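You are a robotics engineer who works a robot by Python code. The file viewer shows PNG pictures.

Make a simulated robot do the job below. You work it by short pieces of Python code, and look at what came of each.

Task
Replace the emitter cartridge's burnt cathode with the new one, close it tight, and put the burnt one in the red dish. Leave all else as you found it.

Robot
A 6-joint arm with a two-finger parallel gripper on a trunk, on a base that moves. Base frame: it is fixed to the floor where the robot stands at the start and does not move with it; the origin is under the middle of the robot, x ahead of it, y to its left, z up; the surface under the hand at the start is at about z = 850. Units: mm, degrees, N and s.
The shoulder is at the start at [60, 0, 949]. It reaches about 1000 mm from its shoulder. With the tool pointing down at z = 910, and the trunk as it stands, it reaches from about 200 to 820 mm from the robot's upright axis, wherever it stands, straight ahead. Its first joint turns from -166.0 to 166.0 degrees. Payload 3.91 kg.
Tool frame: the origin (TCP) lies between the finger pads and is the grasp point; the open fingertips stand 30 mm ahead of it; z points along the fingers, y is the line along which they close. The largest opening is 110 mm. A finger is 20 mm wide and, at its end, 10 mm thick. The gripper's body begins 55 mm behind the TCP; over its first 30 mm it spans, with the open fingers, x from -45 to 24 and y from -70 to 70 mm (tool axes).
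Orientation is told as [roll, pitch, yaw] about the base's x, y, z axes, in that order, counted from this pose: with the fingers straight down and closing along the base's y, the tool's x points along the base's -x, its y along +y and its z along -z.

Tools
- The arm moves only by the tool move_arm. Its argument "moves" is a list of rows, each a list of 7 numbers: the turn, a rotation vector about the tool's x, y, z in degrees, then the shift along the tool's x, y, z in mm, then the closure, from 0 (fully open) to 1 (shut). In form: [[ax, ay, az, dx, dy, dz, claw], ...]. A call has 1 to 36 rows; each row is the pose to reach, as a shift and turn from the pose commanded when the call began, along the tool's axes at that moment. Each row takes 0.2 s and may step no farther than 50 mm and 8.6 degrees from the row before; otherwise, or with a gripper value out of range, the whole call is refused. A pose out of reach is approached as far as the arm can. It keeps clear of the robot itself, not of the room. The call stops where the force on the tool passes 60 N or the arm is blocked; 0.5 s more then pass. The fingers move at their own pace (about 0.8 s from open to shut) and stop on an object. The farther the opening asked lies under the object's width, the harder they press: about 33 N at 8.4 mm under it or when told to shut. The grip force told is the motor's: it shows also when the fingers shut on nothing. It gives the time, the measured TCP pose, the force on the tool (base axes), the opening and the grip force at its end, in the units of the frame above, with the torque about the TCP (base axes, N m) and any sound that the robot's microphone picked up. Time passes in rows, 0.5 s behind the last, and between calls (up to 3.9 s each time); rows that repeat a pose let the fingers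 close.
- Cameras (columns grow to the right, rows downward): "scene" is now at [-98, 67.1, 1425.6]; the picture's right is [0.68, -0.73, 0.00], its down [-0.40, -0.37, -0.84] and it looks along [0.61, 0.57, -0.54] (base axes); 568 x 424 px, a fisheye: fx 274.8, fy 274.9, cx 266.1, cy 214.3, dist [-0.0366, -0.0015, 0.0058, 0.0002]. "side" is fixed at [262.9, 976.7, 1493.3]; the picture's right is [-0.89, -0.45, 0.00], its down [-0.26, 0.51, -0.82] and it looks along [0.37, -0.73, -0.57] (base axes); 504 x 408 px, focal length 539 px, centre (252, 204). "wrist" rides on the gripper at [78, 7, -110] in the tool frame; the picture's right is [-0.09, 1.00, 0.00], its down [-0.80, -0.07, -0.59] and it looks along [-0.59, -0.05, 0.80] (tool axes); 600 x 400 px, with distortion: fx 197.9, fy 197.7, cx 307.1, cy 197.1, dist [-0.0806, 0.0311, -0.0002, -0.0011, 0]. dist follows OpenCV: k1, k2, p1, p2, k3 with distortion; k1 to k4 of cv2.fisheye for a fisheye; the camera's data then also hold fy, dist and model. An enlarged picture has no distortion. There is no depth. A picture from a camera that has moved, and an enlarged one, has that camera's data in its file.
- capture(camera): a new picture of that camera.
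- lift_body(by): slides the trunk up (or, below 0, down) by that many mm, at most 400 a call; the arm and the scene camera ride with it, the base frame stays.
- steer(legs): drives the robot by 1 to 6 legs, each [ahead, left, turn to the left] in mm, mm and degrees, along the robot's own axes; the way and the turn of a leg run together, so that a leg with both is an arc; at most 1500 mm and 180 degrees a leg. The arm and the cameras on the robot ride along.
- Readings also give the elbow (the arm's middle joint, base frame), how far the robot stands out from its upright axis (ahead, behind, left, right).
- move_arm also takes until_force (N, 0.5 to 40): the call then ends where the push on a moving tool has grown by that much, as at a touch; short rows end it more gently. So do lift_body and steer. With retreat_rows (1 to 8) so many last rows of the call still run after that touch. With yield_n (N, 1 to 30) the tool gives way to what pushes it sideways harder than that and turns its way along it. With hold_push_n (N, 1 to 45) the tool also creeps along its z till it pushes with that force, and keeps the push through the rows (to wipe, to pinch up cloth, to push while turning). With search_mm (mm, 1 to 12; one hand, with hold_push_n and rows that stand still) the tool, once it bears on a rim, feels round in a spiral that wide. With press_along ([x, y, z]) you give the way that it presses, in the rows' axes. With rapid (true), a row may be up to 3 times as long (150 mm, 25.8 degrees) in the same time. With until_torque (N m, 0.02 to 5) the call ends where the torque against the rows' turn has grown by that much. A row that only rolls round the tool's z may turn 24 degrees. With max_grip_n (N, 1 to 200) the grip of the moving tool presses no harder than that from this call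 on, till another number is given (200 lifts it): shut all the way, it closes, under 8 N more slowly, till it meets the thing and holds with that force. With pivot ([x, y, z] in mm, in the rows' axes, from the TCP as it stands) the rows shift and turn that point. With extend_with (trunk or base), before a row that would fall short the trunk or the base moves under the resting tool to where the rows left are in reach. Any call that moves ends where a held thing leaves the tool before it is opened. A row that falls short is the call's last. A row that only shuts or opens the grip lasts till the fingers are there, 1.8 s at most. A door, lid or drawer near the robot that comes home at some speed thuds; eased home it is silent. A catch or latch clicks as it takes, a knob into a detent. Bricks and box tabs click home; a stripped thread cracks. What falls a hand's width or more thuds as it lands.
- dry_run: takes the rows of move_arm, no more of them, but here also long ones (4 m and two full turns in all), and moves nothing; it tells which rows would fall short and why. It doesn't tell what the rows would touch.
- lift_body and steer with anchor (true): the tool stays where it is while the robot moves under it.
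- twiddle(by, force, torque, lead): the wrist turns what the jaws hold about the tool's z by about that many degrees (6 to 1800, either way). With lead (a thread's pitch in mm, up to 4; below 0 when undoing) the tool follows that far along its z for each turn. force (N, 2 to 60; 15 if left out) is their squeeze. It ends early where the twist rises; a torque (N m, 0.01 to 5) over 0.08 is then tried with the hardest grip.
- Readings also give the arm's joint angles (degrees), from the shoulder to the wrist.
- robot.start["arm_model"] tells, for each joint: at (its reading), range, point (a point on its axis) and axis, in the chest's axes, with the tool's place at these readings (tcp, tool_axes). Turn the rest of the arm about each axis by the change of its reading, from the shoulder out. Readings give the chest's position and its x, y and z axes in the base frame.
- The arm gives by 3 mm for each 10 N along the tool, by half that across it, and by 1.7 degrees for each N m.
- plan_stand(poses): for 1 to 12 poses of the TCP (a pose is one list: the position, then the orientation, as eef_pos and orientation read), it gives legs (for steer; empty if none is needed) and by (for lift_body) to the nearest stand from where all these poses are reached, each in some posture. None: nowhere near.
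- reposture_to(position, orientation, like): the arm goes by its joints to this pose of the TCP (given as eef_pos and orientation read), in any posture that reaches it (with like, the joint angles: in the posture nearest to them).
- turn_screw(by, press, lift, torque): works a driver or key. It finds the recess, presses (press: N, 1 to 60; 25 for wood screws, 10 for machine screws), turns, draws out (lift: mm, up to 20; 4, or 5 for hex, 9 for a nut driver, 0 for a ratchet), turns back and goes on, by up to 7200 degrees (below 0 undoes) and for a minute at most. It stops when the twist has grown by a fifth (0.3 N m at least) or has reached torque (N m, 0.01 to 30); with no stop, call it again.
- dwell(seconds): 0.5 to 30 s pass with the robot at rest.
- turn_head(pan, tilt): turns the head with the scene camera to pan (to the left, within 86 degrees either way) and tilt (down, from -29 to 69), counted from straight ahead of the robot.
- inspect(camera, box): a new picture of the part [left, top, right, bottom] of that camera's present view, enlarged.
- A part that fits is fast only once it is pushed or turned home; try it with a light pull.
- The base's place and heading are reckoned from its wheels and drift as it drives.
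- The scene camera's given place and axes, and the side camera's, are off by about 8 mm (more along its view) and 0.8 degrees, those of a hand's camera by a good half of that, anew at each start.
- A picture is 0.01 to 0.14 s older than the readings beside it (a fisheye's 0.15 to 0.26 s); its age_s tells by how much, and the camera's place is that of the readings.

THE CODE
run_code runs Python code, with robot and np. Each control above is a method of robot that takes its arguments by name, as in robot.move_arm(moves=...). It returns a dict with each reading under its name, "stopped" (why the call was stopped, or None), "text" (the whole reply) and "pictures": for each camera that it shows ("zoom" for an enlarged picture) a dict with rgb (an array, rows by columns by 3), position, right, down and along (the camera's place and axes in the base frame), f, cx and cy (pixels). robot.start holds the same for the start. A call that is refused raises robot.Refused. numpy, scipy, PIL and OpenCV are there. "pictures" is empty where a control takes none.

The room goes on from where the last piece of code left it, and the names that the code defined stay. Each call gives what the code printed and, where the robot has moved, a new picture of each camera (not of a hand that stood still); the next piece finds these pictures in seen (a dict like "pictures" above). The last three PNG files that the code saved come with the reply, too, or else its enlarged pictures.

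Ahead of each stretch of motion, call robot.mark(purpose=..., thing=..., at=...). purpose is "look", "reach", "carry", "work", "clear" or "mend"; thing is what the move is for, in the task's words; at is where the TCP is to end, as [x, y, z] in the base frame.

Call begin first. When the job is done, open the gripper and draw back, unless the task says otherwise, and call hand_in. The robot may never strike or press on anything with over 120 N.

Request:
begin()

```text
The code runs in /workdir/runs/start0.
time_s: 0.0
eef_pos: [431.9, 69.9, 1144.6]
orientation: [0.0, 0.0, 0.0]
wrist_force: [-0.6, -0.5, -0.1]
moment: [-0.02, -0.04, -0.02]
finger_gap: 109.8
gripper_force: 0.2
joint angles: [-20.4, 8.1, 0.0, 79.0, 0.0, 92.9, 20.4]
elbow: [69.2, 4.8, 1381.8]
trunk travel left (down, up): [-364.0, 176.0]
robot x, y, heading: [2.1, -2.0, -0.1]
stands out: [479.0, 280.0, 280.0, 280.0]
chest position: [1.0, 1.2, 949.5]
chest axes: [[1.0, 0.0, -0.0003], [0.0, 1.0, -0.0003], [0.0003, 0.0003, 1.0]]
head pan, tilt: [43.0, 33.0]
at 0 s; pictures: scene, wrist, side
```

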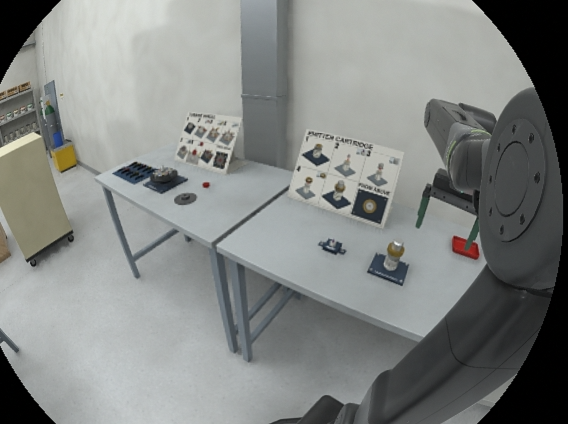

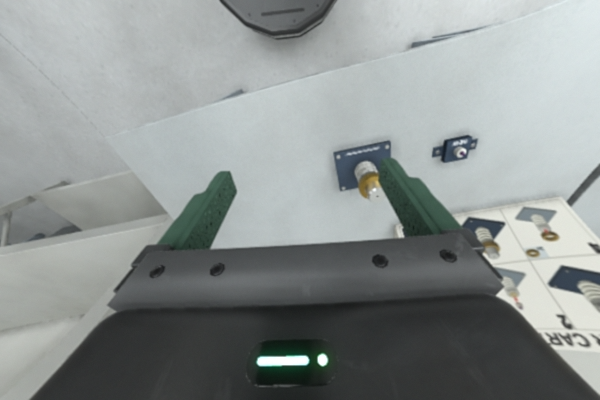

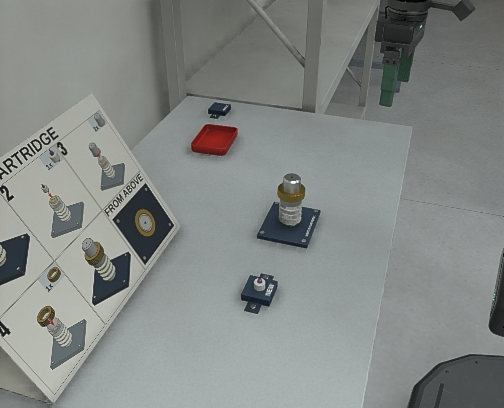

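```python
from PIL import Image
import cv2
def save(p,name,s=1):
    im=Image.fromarray(p['rgb'])
    if s!=1: im=im.resize((int(im.width*s),int(im.height*s)),Image.LANCZOS)
    im.save(name)
r=robot.inspect(camera='scene',box=[280,120,410,235]); save(r['pictures']['zoom'],'a.png',1.5)
print(r['text']); print({k:v for k,v in r['pictures']['zoom'].items() if k!='rgb'}, r['pictures']['zoom']['rgb'].shape)
r=robot.inspect(camera='side',box=[245,165,335,255]); save(r['pictures']['zoom'],'b.png',1.5)
r=robot.inspect(camera='side',box=[225,260,295,320]); save(r['pictures']['zoom'],'c.png',1.5)
print(robot.start.keys()); print(robot.start['arm_model'])
```

```text
3.65 times; it has an f, cx and cy of its own
{'position': array([ -98. ,   67.1, 1425.6]), 'right': array([ 0.6825, -0.7309,  0.    ]), 'down': array([-0.3979, -0.3715, -0.8389]), 'along': array([ 0.6131,  0.5725, -0.5444]), 'f': 1003.3, 'cx': -51.0, 'cy': 444.2, 'age_s': 0.239} (568, 568, 3)
dict_keys(['stopped', 'text', 'time_s', 'eef_pos', 'orientation', 'wrist_force', 'moment', 'finger_gap', 'gripper_force', 'joint angles', 'elbow', 'trunk travel left (down, up)', 'robot x, y, heading', 'stands out', 'chest position', 'chest axes', 'head pan, tilt', 'pictures', 'arm_model'])
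{'at': [-20.44, 8.11, 0.0, 78.95, 0.0, 92.94, 20.44], 'range': [[-164.0, 164.0], [-84.0, 118.0], [0.0, 0.0], [2.0, 152.0], [-164.0, 164.0], [-115.0, 115.0], [-172.0, 172.0]], 'point': [[59.7, -0.2, -179.9], [59.7, -0.2, 0.1], [76.7, 6.1, 127.9], [70.0, 3.5, 432.9], [180.2, 44.6, 388.9], [432.0, 69.0, 401.6], [432.0, 69.0, 331.6]], 'axis': [[0.0003, 0.0003, -1.0], [-0.3492, 0.937, 0.0001], [0.0, 0.0, 0.0], [-0.3492, 0.937, 0.0001], [0.9358, 0.3488, 0.0517], [-0.3492, 0.937, 0.0001], [0.0004, 0.0002, -1.0]], 'slides': [False, False, False, False, False, False, False], 'tcp': [432.1, 69.1, 196.6], 'tool_axes': [[-1.0, -0.0001, -0.0004], [-0.0001, 1.0, 0.0002], [0.0004, 0.0002, -1.0]]}
at 0 s; pictures: a.png, b.png, c.png
```

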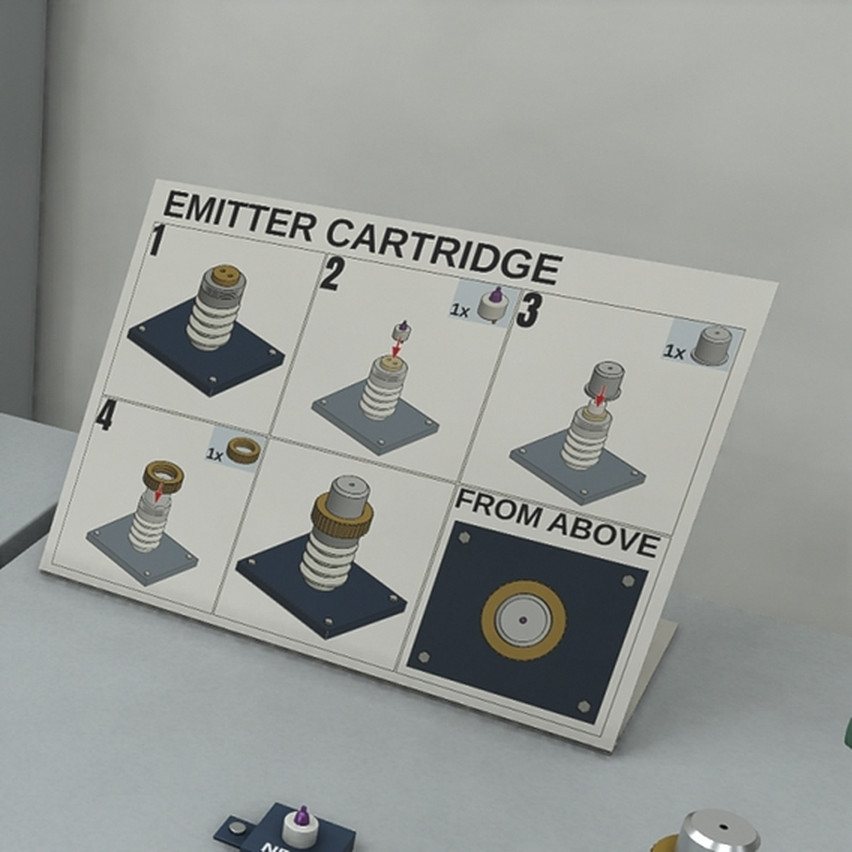

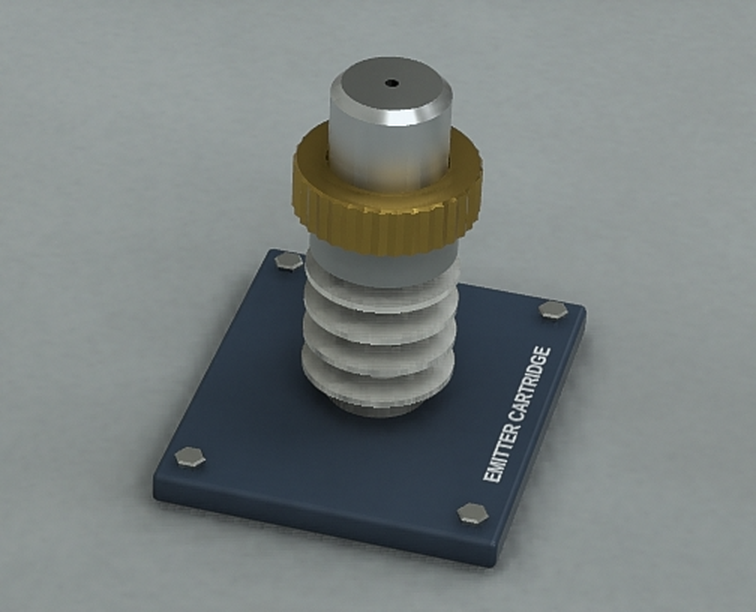

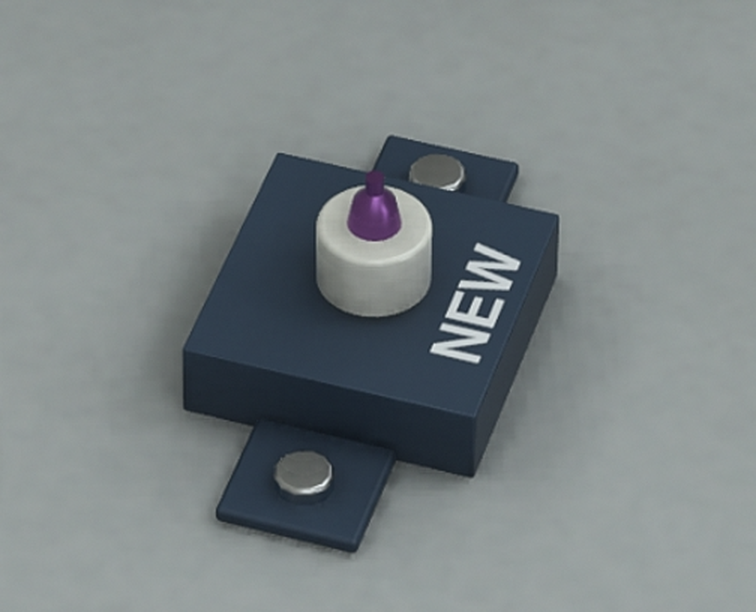

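```python
def zoom(cam,box,name=None,s=1.5):
    r=robot.inspect(camera=cam,box=box); p=r['pictures']['zoom']
    if name: save(p,name,s)
    return p
def montage(ps,name,h=600):
    ims=[Image.fromarray(p['rgb'] if isinstance(p,dict) else p) for p in ps]
    ims=[i.resize((int(i.width*h/i.height),h),Image.LANCZOS) for i in ims]
    M=Image.new('RGB',(sum(i.width for i in ims),h)); x=0
    for i in ims: M.paste(i,(x,0)); x+=i.width
    M.save(name)
p1=zoom('scene',[298,138,338,178]); p2=zoom('scene',[330,143,370,183]); montage([p1,p2],'a.png',800)
p1=zoom('side',[20,140,100,240]); p2=zoom('side',[60,105,140,200]); montage([p1,p2],'b.png',700)
p1=zoom('side',[180,90,260,165]); p2=zoom('side',[0,230,140,370]); montage([p1,p2],'c.png',700)
```

```text
at 0 s; pictures: a.png, b.png, c.png
```

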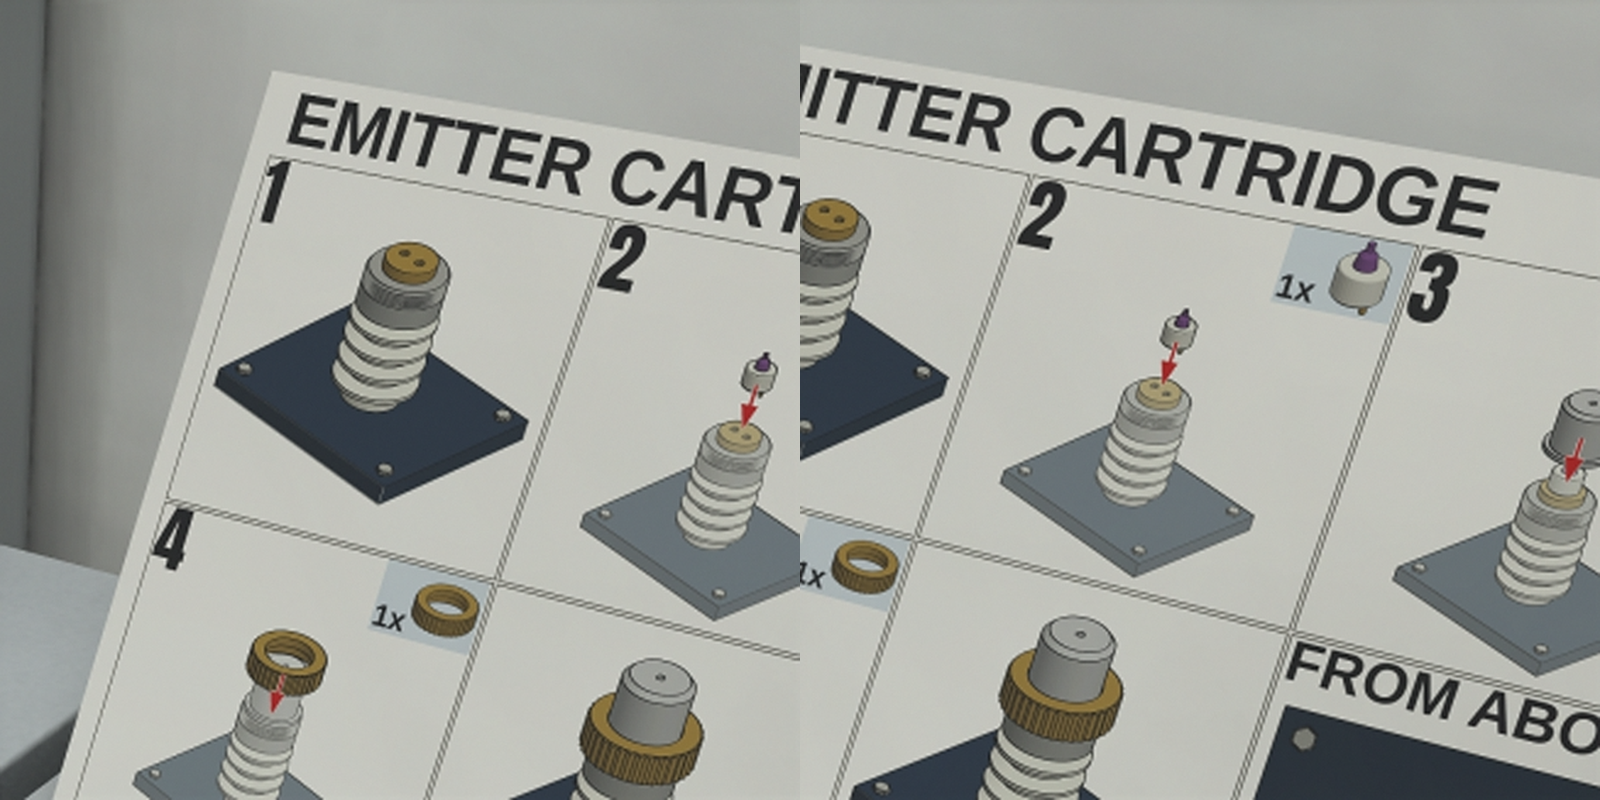

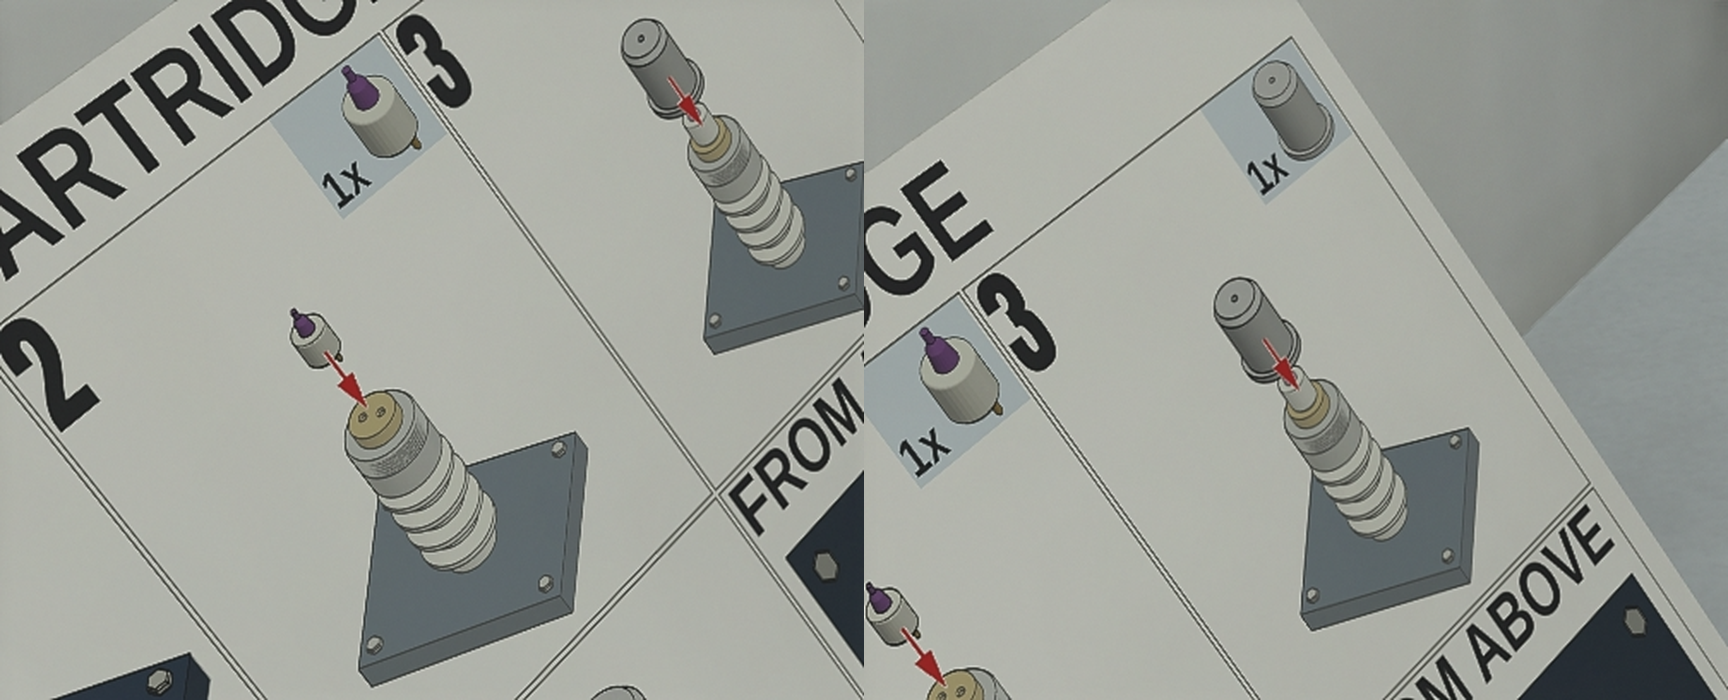

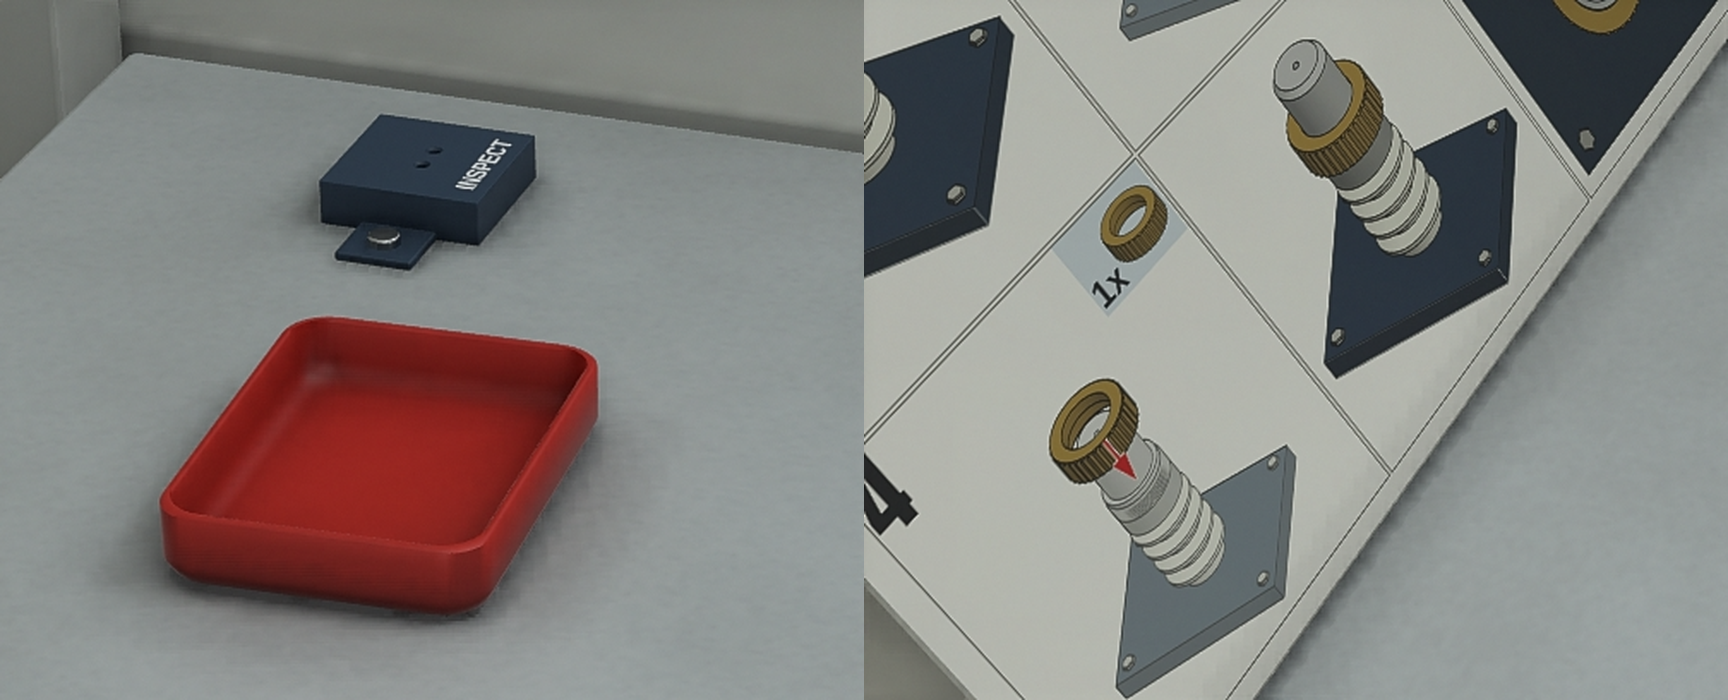

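```python
Z={}
Z['side_c']=zoom('side',[245,165,335,255])
Z['scene_c']=zoom('scene',[360,232,416,290])
Z['wrist_c']=zoom('wrist',[325,132,405,205])
Z['side_n']=zoom('side',[225,260,295,320])
Z['scene_n']=zoom('scene',[310,225,354,269])
Z['wrist_n']=zoom('wrist',[425,125,485,175])
for k,p in Z.items(): print(k,p['rgb'].shape,{a:b for a,b in p.items() if a!='rgb'})
save(Z['scene_c'],'a.png',2); save(Z['wrist_c'],'b.png',2); save(Z['side_c'],'c.png',2)
```

```text
side_c (408, 504, 3) {'position': array([ 262.9,  976.7, 1493.3]), 'right': array([-0.8941, -0.4479,  0.    ]), 'down': array([-0.2569,  0.5127, -0.8192]), 'along': array([ 0.3669, -0.7324, -0.5735]), 'f': 2444.5, 'cx': 79.7, 'cy': 176.8, 'age_s': 0.075}
scene_c (568, 568, 3) {'position': array([ -98. ,   67.1, 1425.6]), 'right': array([ 0.6825, -0.7309,  0.    ]), 'down': array([-0.3979, -0.3715, -0.8389]), 'along': array([ 0.6131,  0.5725, -0.5444]), 'f': 2036.7, 'cx': -729.5, 'cy': -112.3, 'age_s': 0.239}
wrist_c (396, 600, 3) {'position': array([ 353.9,   76.6, 1254.8]), 'right': array([ 8.680e-02,  9.962e-01, -6.000e-04]), 'down': array([ 0.8017, -0.0695,  0.5937]), 'along': array([ 0.5914, -0.052 , -0.8047]), 'f': 1042.7, 'cx': -12.7, 'cy': 352.9, 'age_s': 0.046}
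side_n (408, 504, 3) {'position': array([ 262.9,  976.7, 1493.3]), 'right': array([-0.8941, -0.4479,  0.    ]), 'down': array([-0.2569,  0.5127, -0.8192]), 'along': array([ 0.3669, -0.7324, -0.5735]), 'f': 3666.8, 'cx': 197.6, 'cy': -380.8, 'age_s': 0.075}
scene_n (568, 568, 3) {'position': array([ -98. ,   67.1, 1425.6]), 'right': array([ 0.6825, -0.7309,  0.    ]), 'down': array([-0.3979, -0.3715, -0.8389]), 'along': array([ 0.6131,  0.5725, -0.5444]), 'f': 2118.9, 'cx': -245.1, 'cy': 19.6, 'age_s': 0.239}
wrist_n (396, 600, 3) {'position': array([ 353.9,   76.6, 1254.8]), 'right': array([ 8.680e-02,  9.962e-01, -6.000e-04]), 'down': array([ 0.8017, -0.0695,  0.5937]), 'along': array([ 0.5914, -0.052 , -0.8047]), 'f': 1466.9, 'cx': -846.6, 'cy': 564.3, 'age_s': 0.046}
at 0 s; pictures: a.png, b.png, c.png
```

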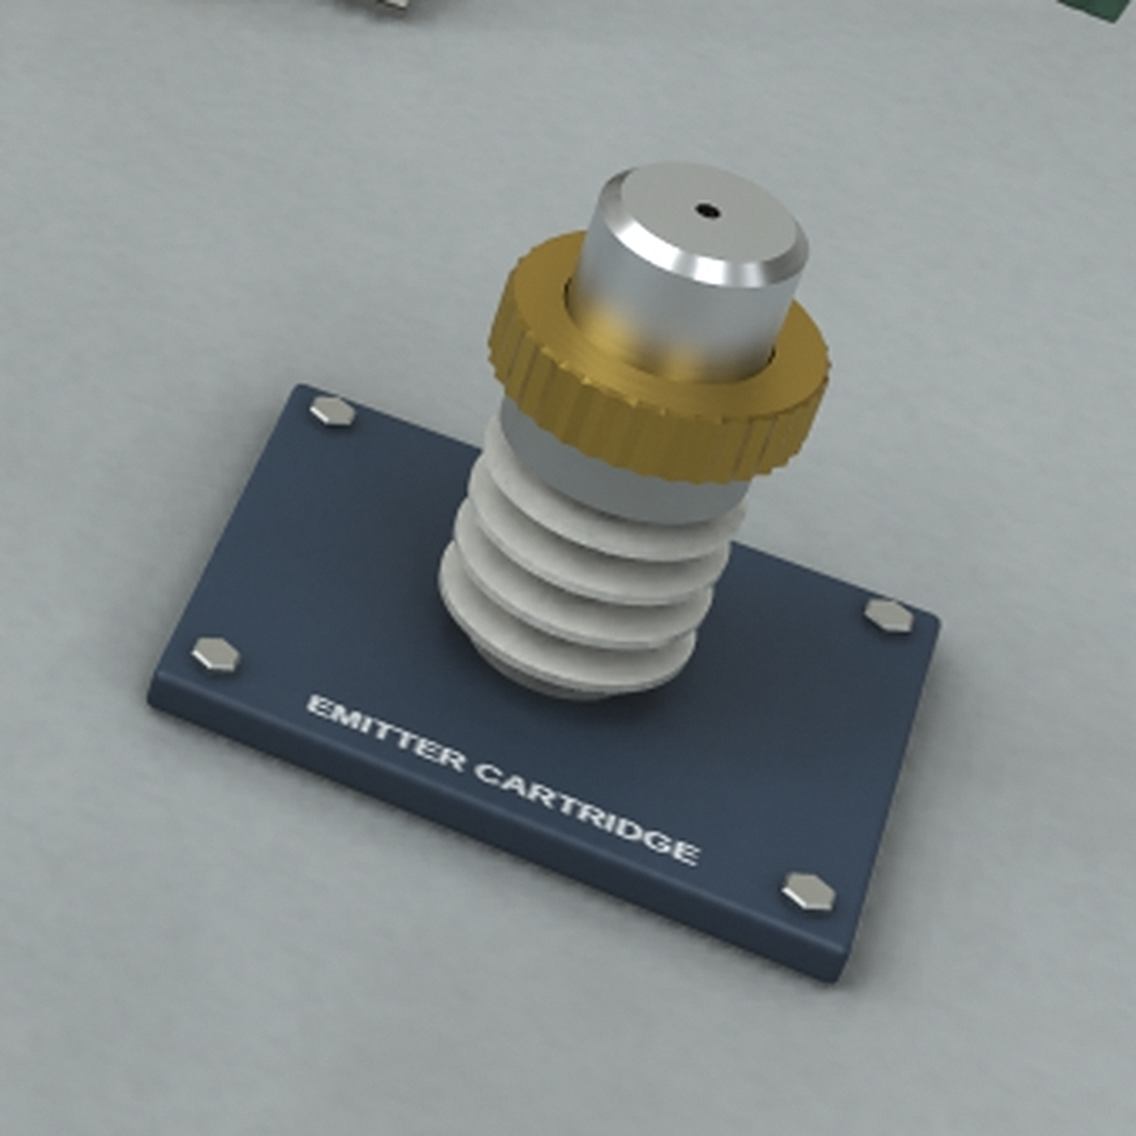

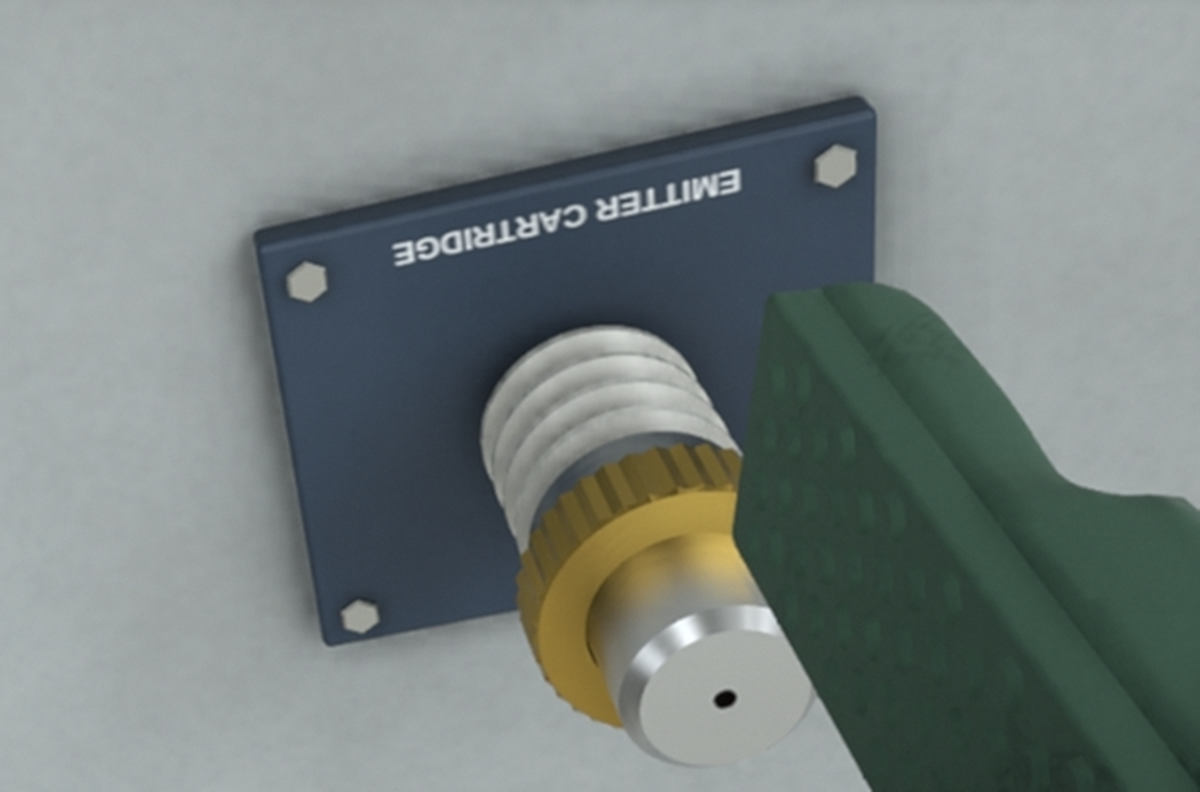

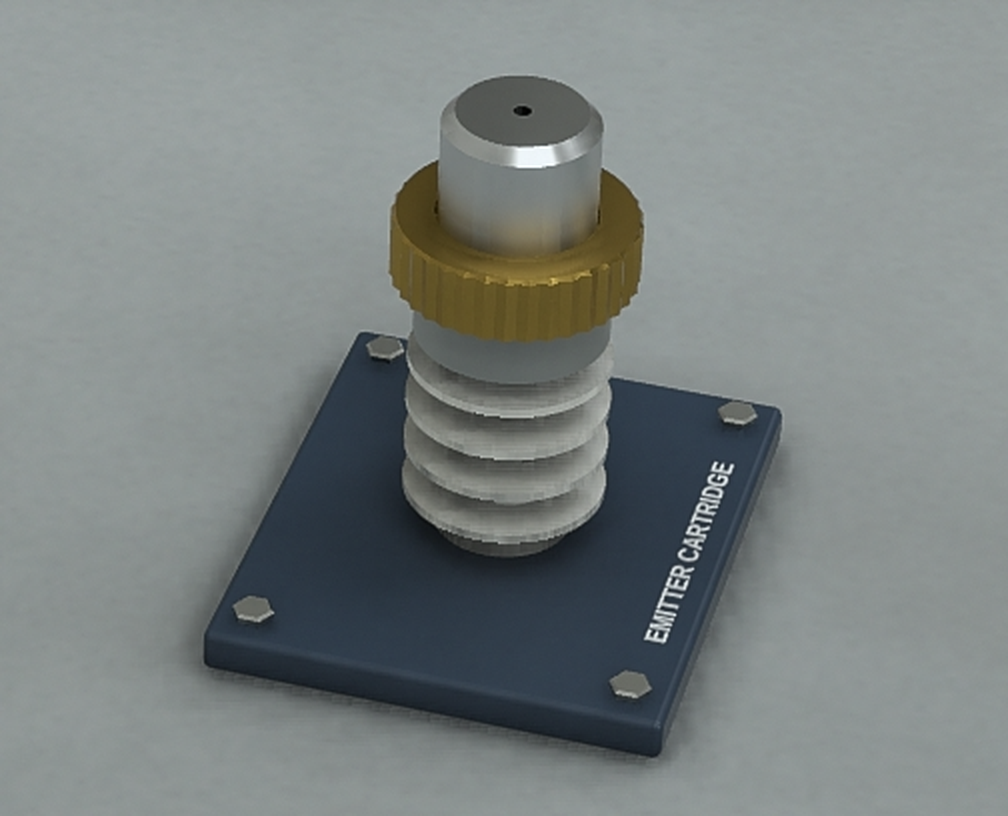

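```python
save(Z['scene_n'],'a.png',2); save(Z['wrist_n'],'b.png',2); save(Z['side_n'],'c.png',2)
```

```text
at 0 s; pictures: a.png, b.png, c.png
```

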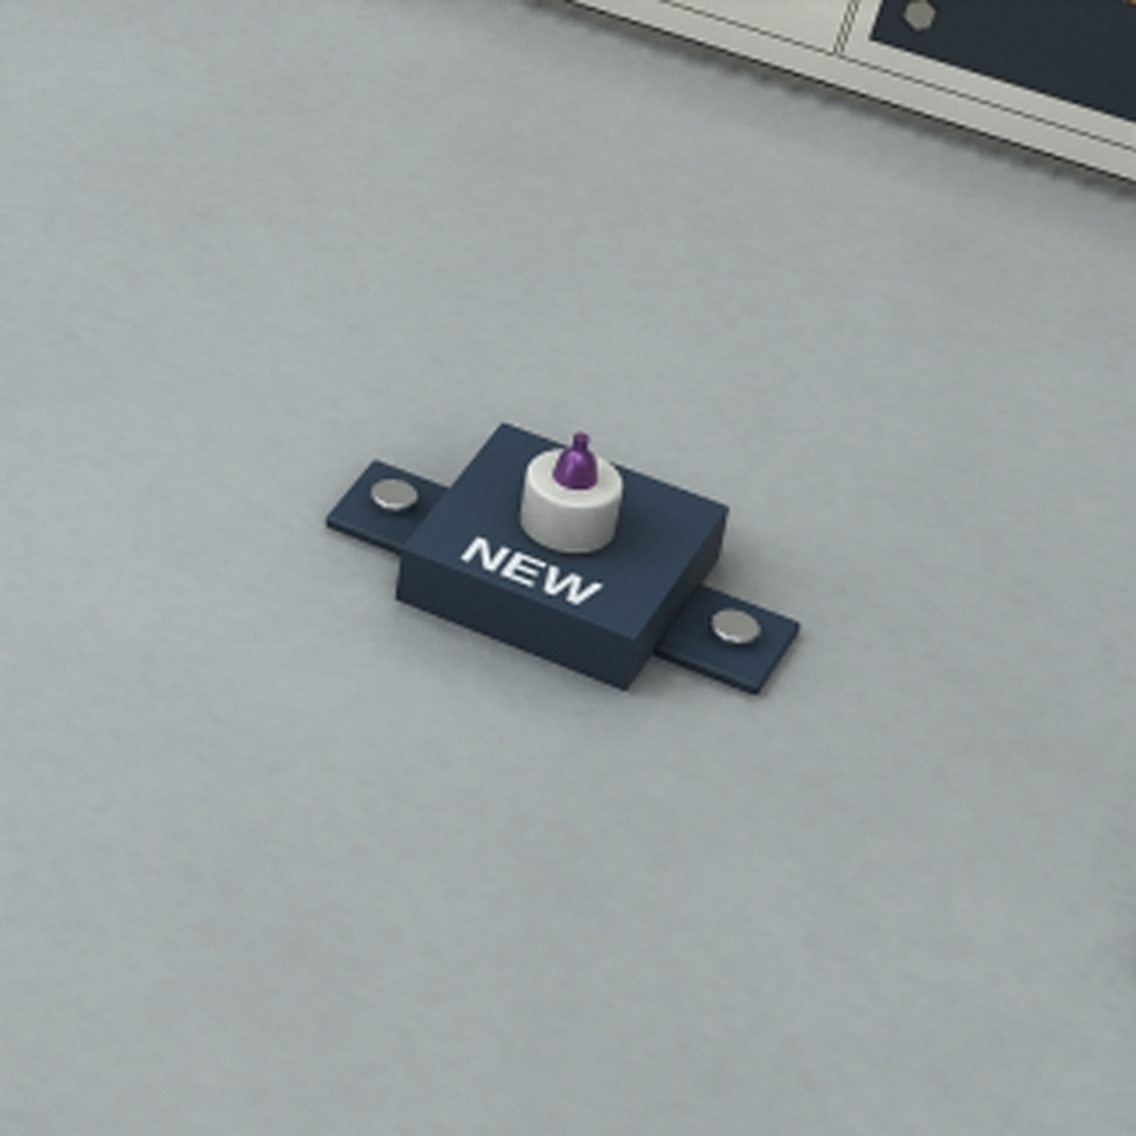

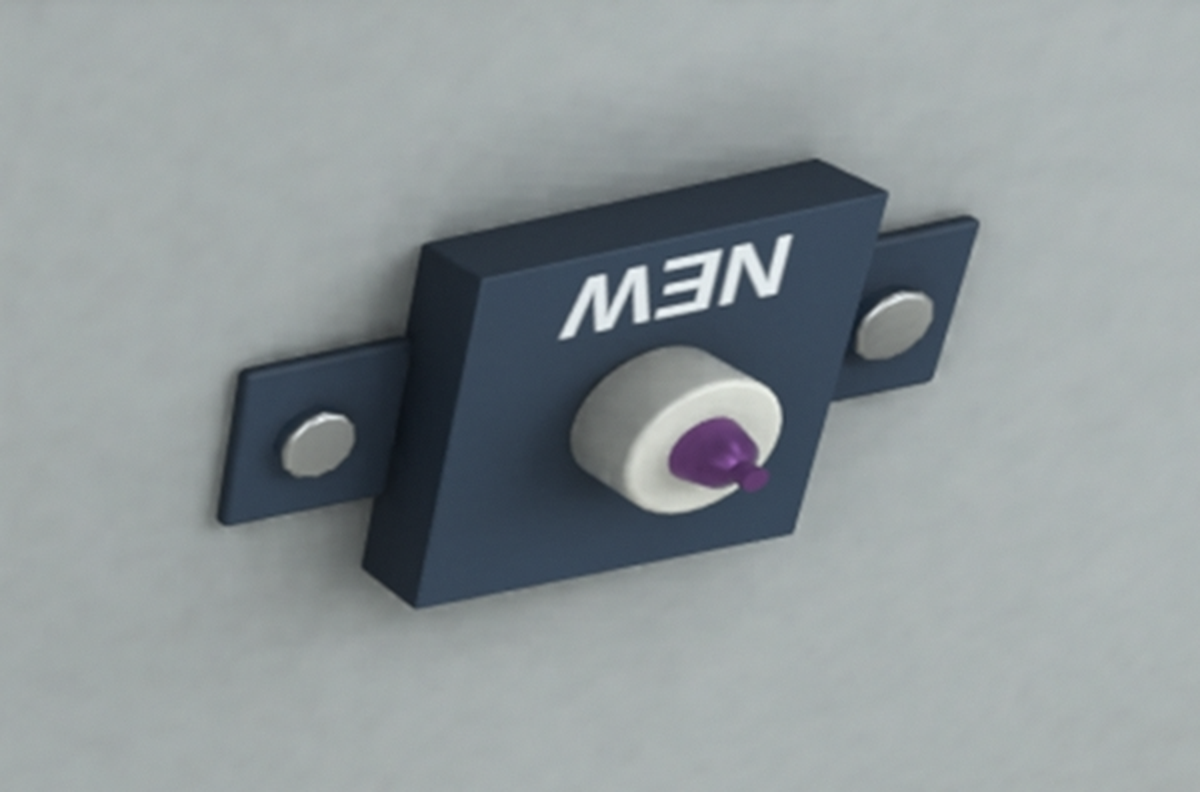

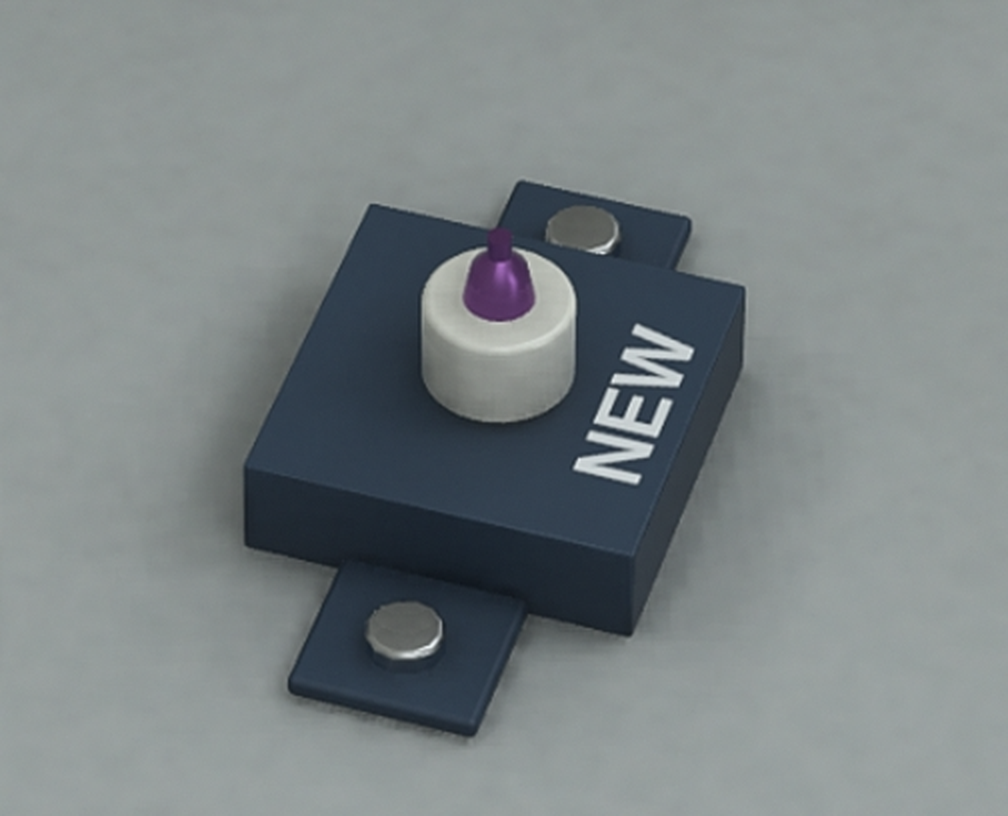

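```python
Z['side_f']=zoom('side',[360,40,440,115]); Z['scene_f']=zoom('scene',[405,180,490,260]); Z['wrist_f']=zoom('wrist',[150,120,470,270])
save(Z['scene_f'],'a.png',2); save(Z['wrist_f'],'b.png',2); save(Z['side_f'],'c.png',2)
```

```text
at 0 s; pictures: a.png, b.png, c.png
```

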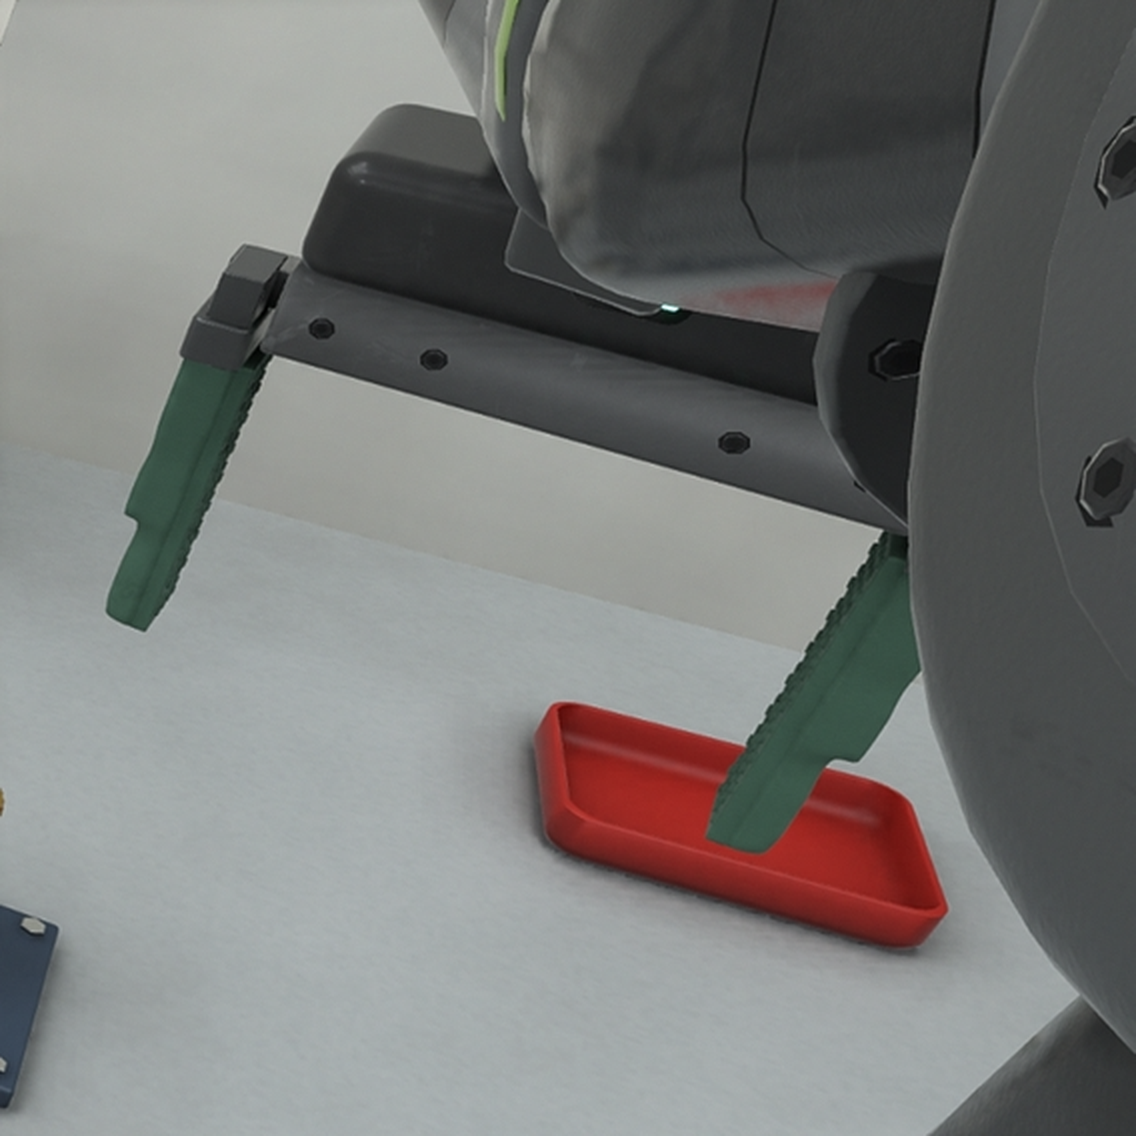

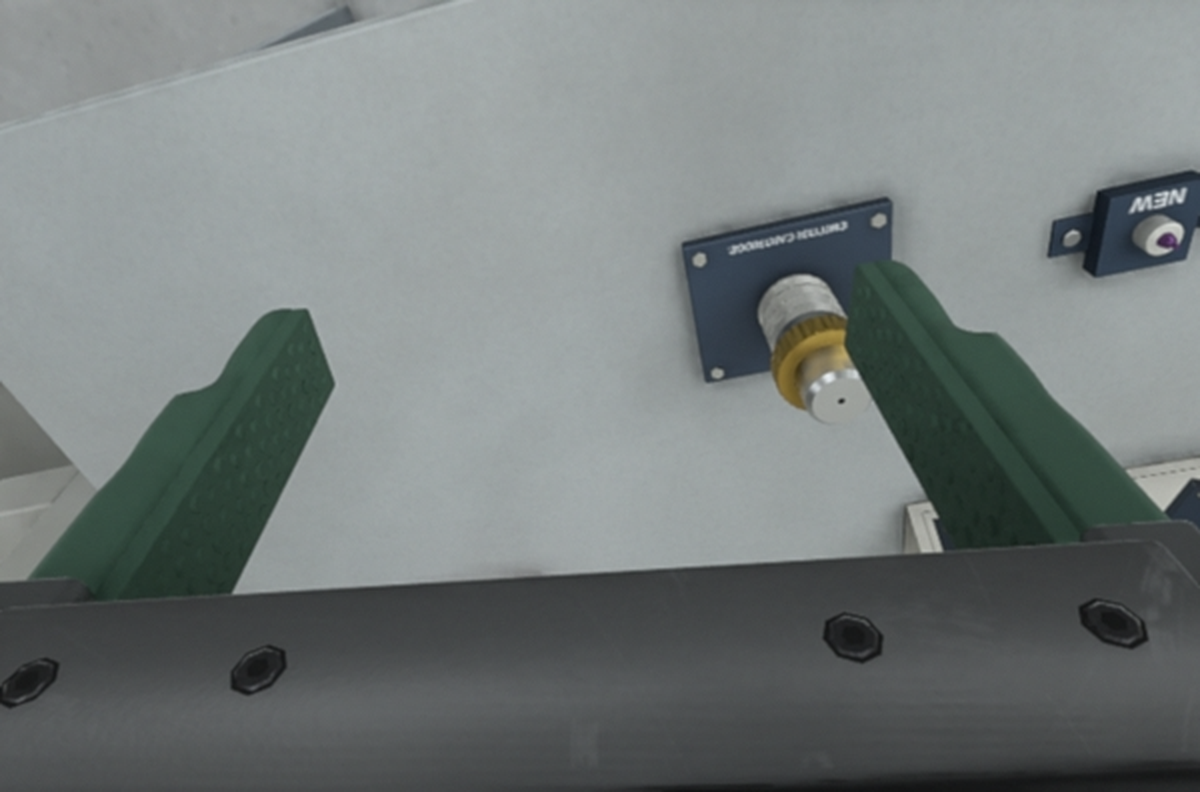

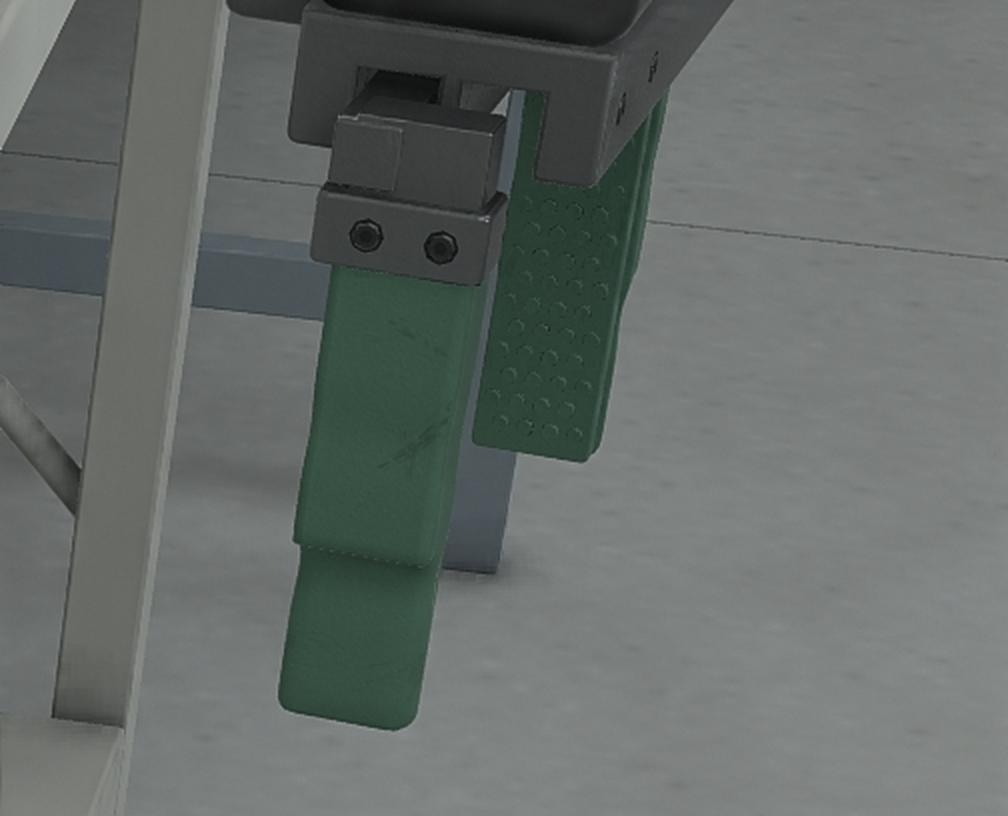

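```python
from scipy.spatial.transform import Rotation as Rot
from scipy.optimize import least_squares
R0=np.diag([-1.,1,-1])
def toolR(ori): return Rot.from_euler('xyz',ori,degrees=True).as_matrix()@R0
def camname(k): return k.split('_')[0]
CORR={c:np.zeros(6) for c in ('side','scene','wrist')}
def campose(k,corr=None):
    p=Z[k]; c=(corr or CORR)[camname(k)]
    R=np.array([p['right'],p['down'],p['along']]).T
    U,_,Vt=np.linalg.svd(R); R=U@Vt
    return np.array(p['position'])+R@c[3:], R@Rot.from_rotvec(np.radians(c[:3])).as_matrix()
def proj(k,X,corr=None):
    o,R=campose(k,corr); v=(np.asarray(X,float)-o)@R; p=Z[k]
    return np.stack([p['cx']+p['f']*v[...,0]/v[...,2],p['cy']+p['f']*v[...,1]/v[...,2]],-1)
def ray(k,uv):
    o,R=campose(k); p=Z[k]; d=R@np.array([(uv[0]-p['cx'])/p['f'],(uv[1]-p['cy'])/p['f'],1]); return o,d/np.linalg.norm(d)
def onz(k,uv,z):
    o,d=ray(k,uv); return o+d*(z-o[2])/d[2]
def tri(obs):
    A=np.zeros((3,3));b=np.zeros(3)
    for k,uv in obs:
        o,d=ray(k,uv); M=np.eye(3)-np.outer(d,d); A+=M;b+=M@o
    return np.linalg.solve(A,b)
OBS=[];TOBS=[]
def add(k,s=2,**kw):
    for n,uv in kw.items(): OBS.append((k,n,np.array(uv)/s))
add('scene_c',NL=(215,654),NR=(809,890),FL=(333,410),FR=(888,615),hole=(708,211))
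add('wrist_c',NL=(836,166),NR=(307,282),FR=(360,617),hole=(725,699))
add('side_c',NL=(630,683),NR=(738,411),FR=(384,347),FL=(253,607),hole=(522,110))
add('scene_n',nNL=(403,551),nNR=(636,639),nFR=(728,508),nFL=(503,423),sL=(394,493),sR=(736,625),tip=(581,437))
add('wrist_n',nNL=(888,193),nNR=(483,279),nFR=(416,608),nFL=(794,533),sL=(896,325),sR=(319,445),tip=(755,479))
add('side_n',nNL=(635,555),nNR=(745,287),nFR=(371,204),nFL=(245,465),sL=(404,627),sR=(583,229),tip=(500,236))
st=robot.start
def tadd(k,r,s=2,**kw):
    for n,uv in kw.items(): TOBS.append((k,n,np.array(uv)/s,np.array(r['eef_pos'],float),toolR(r['orientation']),r['finger_gap']))
tadd('wrist_f',st,fmp=(307,309),fmm=(335,384),fpp=(856,265),fpm=(845,343),smo=(28,682),smi=(258,669),spi=(853,637),spo=(1113,623))
tadd('side_f',st,fmm=(471,446),fmp=(588,464),spo=(621,108),spi=(654,67))
tadd('scene_f',st,fpp=(145,632),fmp=(706,838),spo=(321,328),spi=(433,359),smi=(734,442))
def tpoint(n,g,gap):
    sg=1 if n[1]=='p' else -1
    if n[0]=='f': return np.array([g[4]*(1 if n[2]=='p' else -1),sg*(gap/2+g[6]),g[5]])
    return np.array([g[0],sg*(g[1] if n[2]=='i' else g[2]),g[3]])
P={}
def bundle(verbose=True):
    global G
    names=sorted({n for _,n,_ in OBS})
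    for n in names:
        if n not in P: P[n]=tri([(k,uv) for k,m,uv in OBS if m==n])
    cams=list(CORR)
    x0=np.concatenate([CORR[c] for c in cams]+[[20,30,55,-62,10,30,0]]+[P[n] for n in names])
    def unpack(x):
        return {c:x[6*i:6*i+6] for i,c in enumerate(cams)},x[18:25],{n:x[25+3*i:28+3*i] for i,n in enumerate(names)}
    def res(x):
        co,g,pp=unpack(x); r=[]
        for k,n,uv in OBS:
            d=np.linalg.norm(pp[n]-Z[k]['position']); sg=np.hypot(0.7,0.12*Z[k]['f']/d)
            r+=list((proj(k,pp[n],co)-uv)/sg)
        for k,n,uv,t,R,gap in TOBS: r+=list((proj(k,t+R@tpoint(n,g,gap),co)-uv)/(2 if n[0]=='f' else 1.0))
        for c in cams:
            s=0.6 if c=='wrist' else 1
            r+=list(co[c][:3]/(0.6*s))+list(co[c][3:]/(np.array([5,5,8])*s))
        r+=[(g[4]-10)/0.7,(g[5]-30)/0.7,g[6]/0.7]
        return np.array(r)
    s=least_squares(res,x0); co,G,pp=unpack(s.x)
    CORR.update(co); P.update(pp)
    cov=np.linalg.inv(s.jac.T@s.jac); sd=np.sqrt(np.diag(cov))
    if verbose:
        print('rms',np.sqrt(np.mean(s.fun**2)),'max',np.abs(s.fun).max())
        for c in cams: print(c,CORR[c].round(2))
        print('G',G.round(2))
        for i,n in enumerate(names): print(n,P[n].round(2),sd[25+3*i:28+3*i].round(2))
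    return s
np.set_printoptions(suppress=True,linewidth=160)
s=bundle(); print(s.fun.round(1))
```

```text
rms 0.4485267462041915 max 2.127653536904686
side [ 0.08  0.16 -0.1   1.43 -0.36 -5.94]
scene [ 0.1  -0.29  0.19 -3.    0.95 16.18]
wrist [ 0.18  0.08  0.1   1.24 -3.43 10.21]
G [ 22.89  25.2   45.9  -64.37   9.63  29.66   0.77]
FL [604.47 240.81 862.59] [1.71 1.4  2.02]
FR [619.67 140.39 862.29] [1.73 1.08 2.07]
NL [523.58 228.84 862.43] [1.42 1.22 1.89]
NR [538.52 128.18 862.77] [1.4  0.9  1.93]
hole [571.84 184.54 964.03] [1.24 0.99 1.47]
nFL [562.69 409.68 864.37] [1.74 2.14 2.  ]
nFR [570.03 360.94 864.15] [1.69 1.89 1.98]
nNL [513.89 402.17 864.25] [1.61 2.06 1.94]
nNR [521.31 353.61 864.28] [1.55 1.81 1.92]
sL [536.61 418.23 856.24] [1.71 2.17 2.01]
sR [547.58 345.05 856.09] [1.63 1.8  1.98]
tip [542.09 381.65 887.27] [1.57 1.96 1.84]
[ 0.6 -0.3  0.   0.1 -0.   0.   0.2 -0.1 -0.2  0.1  0.3  0.1  0.1  0.1  0.1 -0.3 -0.1  0.1  0.4  0.7  0.  -0.  -0.1 -0.  -0.  -0.  -0.  -0.2  0.4 -1.4 -0.6
  0.1 -0.1 -0.2 -0.5 -0.   0.2  0.3 -0.2  0.6  0.4  0.7 -0.5 -1.  -0.2  0.  -0.1 -0.3 -0.2 -0.3  0.2  0.8  0.2  0.4  0.4  0.2 -0.3  0.1 -0.1 -0.3 -0.2 -0.2
 -0.2 -0.3  0.6  0.5  0.1 -0.1 -0.1 -0.   0.2 -0.5  0.1 -0.1 -0.2 -0.5 -0.5  0.7 -0.1 -0.2  0.1  0.1  0.1  0.1 -0.1  0.1  0.3 -0.4 -0.6  0.1  0.2  0.3 -0.2
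 -0.2 -0.2  0.1 -0.5  0.2  0.  -0.1  0.  -0.1 -0.   0.1  0.1  0.3 -0.2  0.3 -0.1 -0.7  0.2 -0.5  0.3 -0.6  0.2  2.   0.5  0.2  0.3  0.4 -1.1  2.1 -0.5 -0.5
  1.1]
at 0 s; pictures: none, as the robot has not moved
```

```python
def overlay(k,circles,s=2,pts=()):
    im=np.array(Image.fromarray(Z[k]['rgb']).resize((Z[k]['rgb'].shape[1]*s,Z[k]['rgb'].shape[0]*s),Image.LANCZOS))
    for (x,y,z,d) in circles:
        a=np.linspace(0,2*np.pi,60)
        X=np.stack([x+d/2*np.cos(a),y+d/2*np.sin(a),z+0*a],1)
        for u in proj(k,X)*s-0.5: cv2.circle(im,(int(round(u[0])),int(round(u[1]))),1,(255,0,0),-1)
    for X in pts:
        u=proj(k,X)*s-0.5; cv2.drawMarker(im,(int(round(u[0])),int(round(u[1]))),(0,255,255),cv2.MARKER_CROSS,14,1)
    return im
C=np.array([571.7,184.55]); N=np.array([542.0,381.6])
def zfront(k,uv,c,r):
    o,d=ray(k,np.array(uv)/2); 
    a=d[:2]@d[:2]; b=2*d[:2]@(o[:2]-c); cc=(o[:2]-c)@(o[:2]-c)-r*r
    t=(-b-np.sqrt(b*b-4*a*cc))/2/a; return (o+t*d)[2]
def lat(k,uv,c):
    o,d=ray(k,np.array(uv)/2); n=np.array([-d[1],d[0]]);n/=np.linalg.norm(n); return n@(o[:2]-c)
print('ring',lat('side_c',(390,240),C),lat('side_c',(644,240),C))
print('cap',lat('side_c',(440,160),C),lat('side_c',(603,160),C))
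print('collar',lat('side_c',(412,325),C),lat('side_c',(611,325),C))
print('cath',lat('side_n',(421,330),N),lat('side_n',(577,330),N))
print('ring z',zfront('side_c',(518,286),C,25),zfront('side_c',(516,342),C,25),'collar',zfront('side_c',(512,384),C,20))
print('cath z',zfront('side_n',(499,353),N,9.5),zfront('side_n',(499,422),N,9.5))
```

```text
ring 26.190142093864697 -26.64579699731046
cap 16.460886176548723 -17.077971639896255
collar 20.888409792925945 -21.015942459087388
cath 9.59939671127128 -9.550578056806865
ring z 937.3120843206461 923.4008589788904 collar 909.2791877874153
cath z 876.8764830001519 865.3728750596064
at 0 s; pictures: none, as the robot has not moved
```

```python
print('ring z',zfront('side_c',(518,286),C,26.4),zfront('side_c',(516,342),C,26.4))
cs=[(*C,938.5,52.8),(*C,924.5,52.8),(*C,964,27.5),(*C,961,33.5),(*C,910,42)]
montage([overlay('side_c',cs),overlay('scene_c',cs)],'a.png',800)
cs=[(*N,877,19.1),(*N,865,19.1)]
montage([overlay('side_n',cs),overlay('wrist_n',cs)],'b.png',700)
Z['side_d']=zoom('side',[180,90,260,165]); save(Z['side_d'],'c.png',2)
Z['side_0']=robot.start['pictures']['side']
for uv in [(411,128),(187,97),(364,407),(180,229),(52,403)]: print(uv,onz('side_0',uv,850).round())
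```

```text
ring z 938.2571950790866 924.3698222290503
(411, 128) [ 454. -351.  850.]
(187, 97) [1086. -254.  850.]
(364, 407) [320. 514. 850.]
(180, 229) [760. 291. 850.]
(52, 403) [704. 699. 850.]
at 0 s; pictures: a.png, b.png, c.png
```

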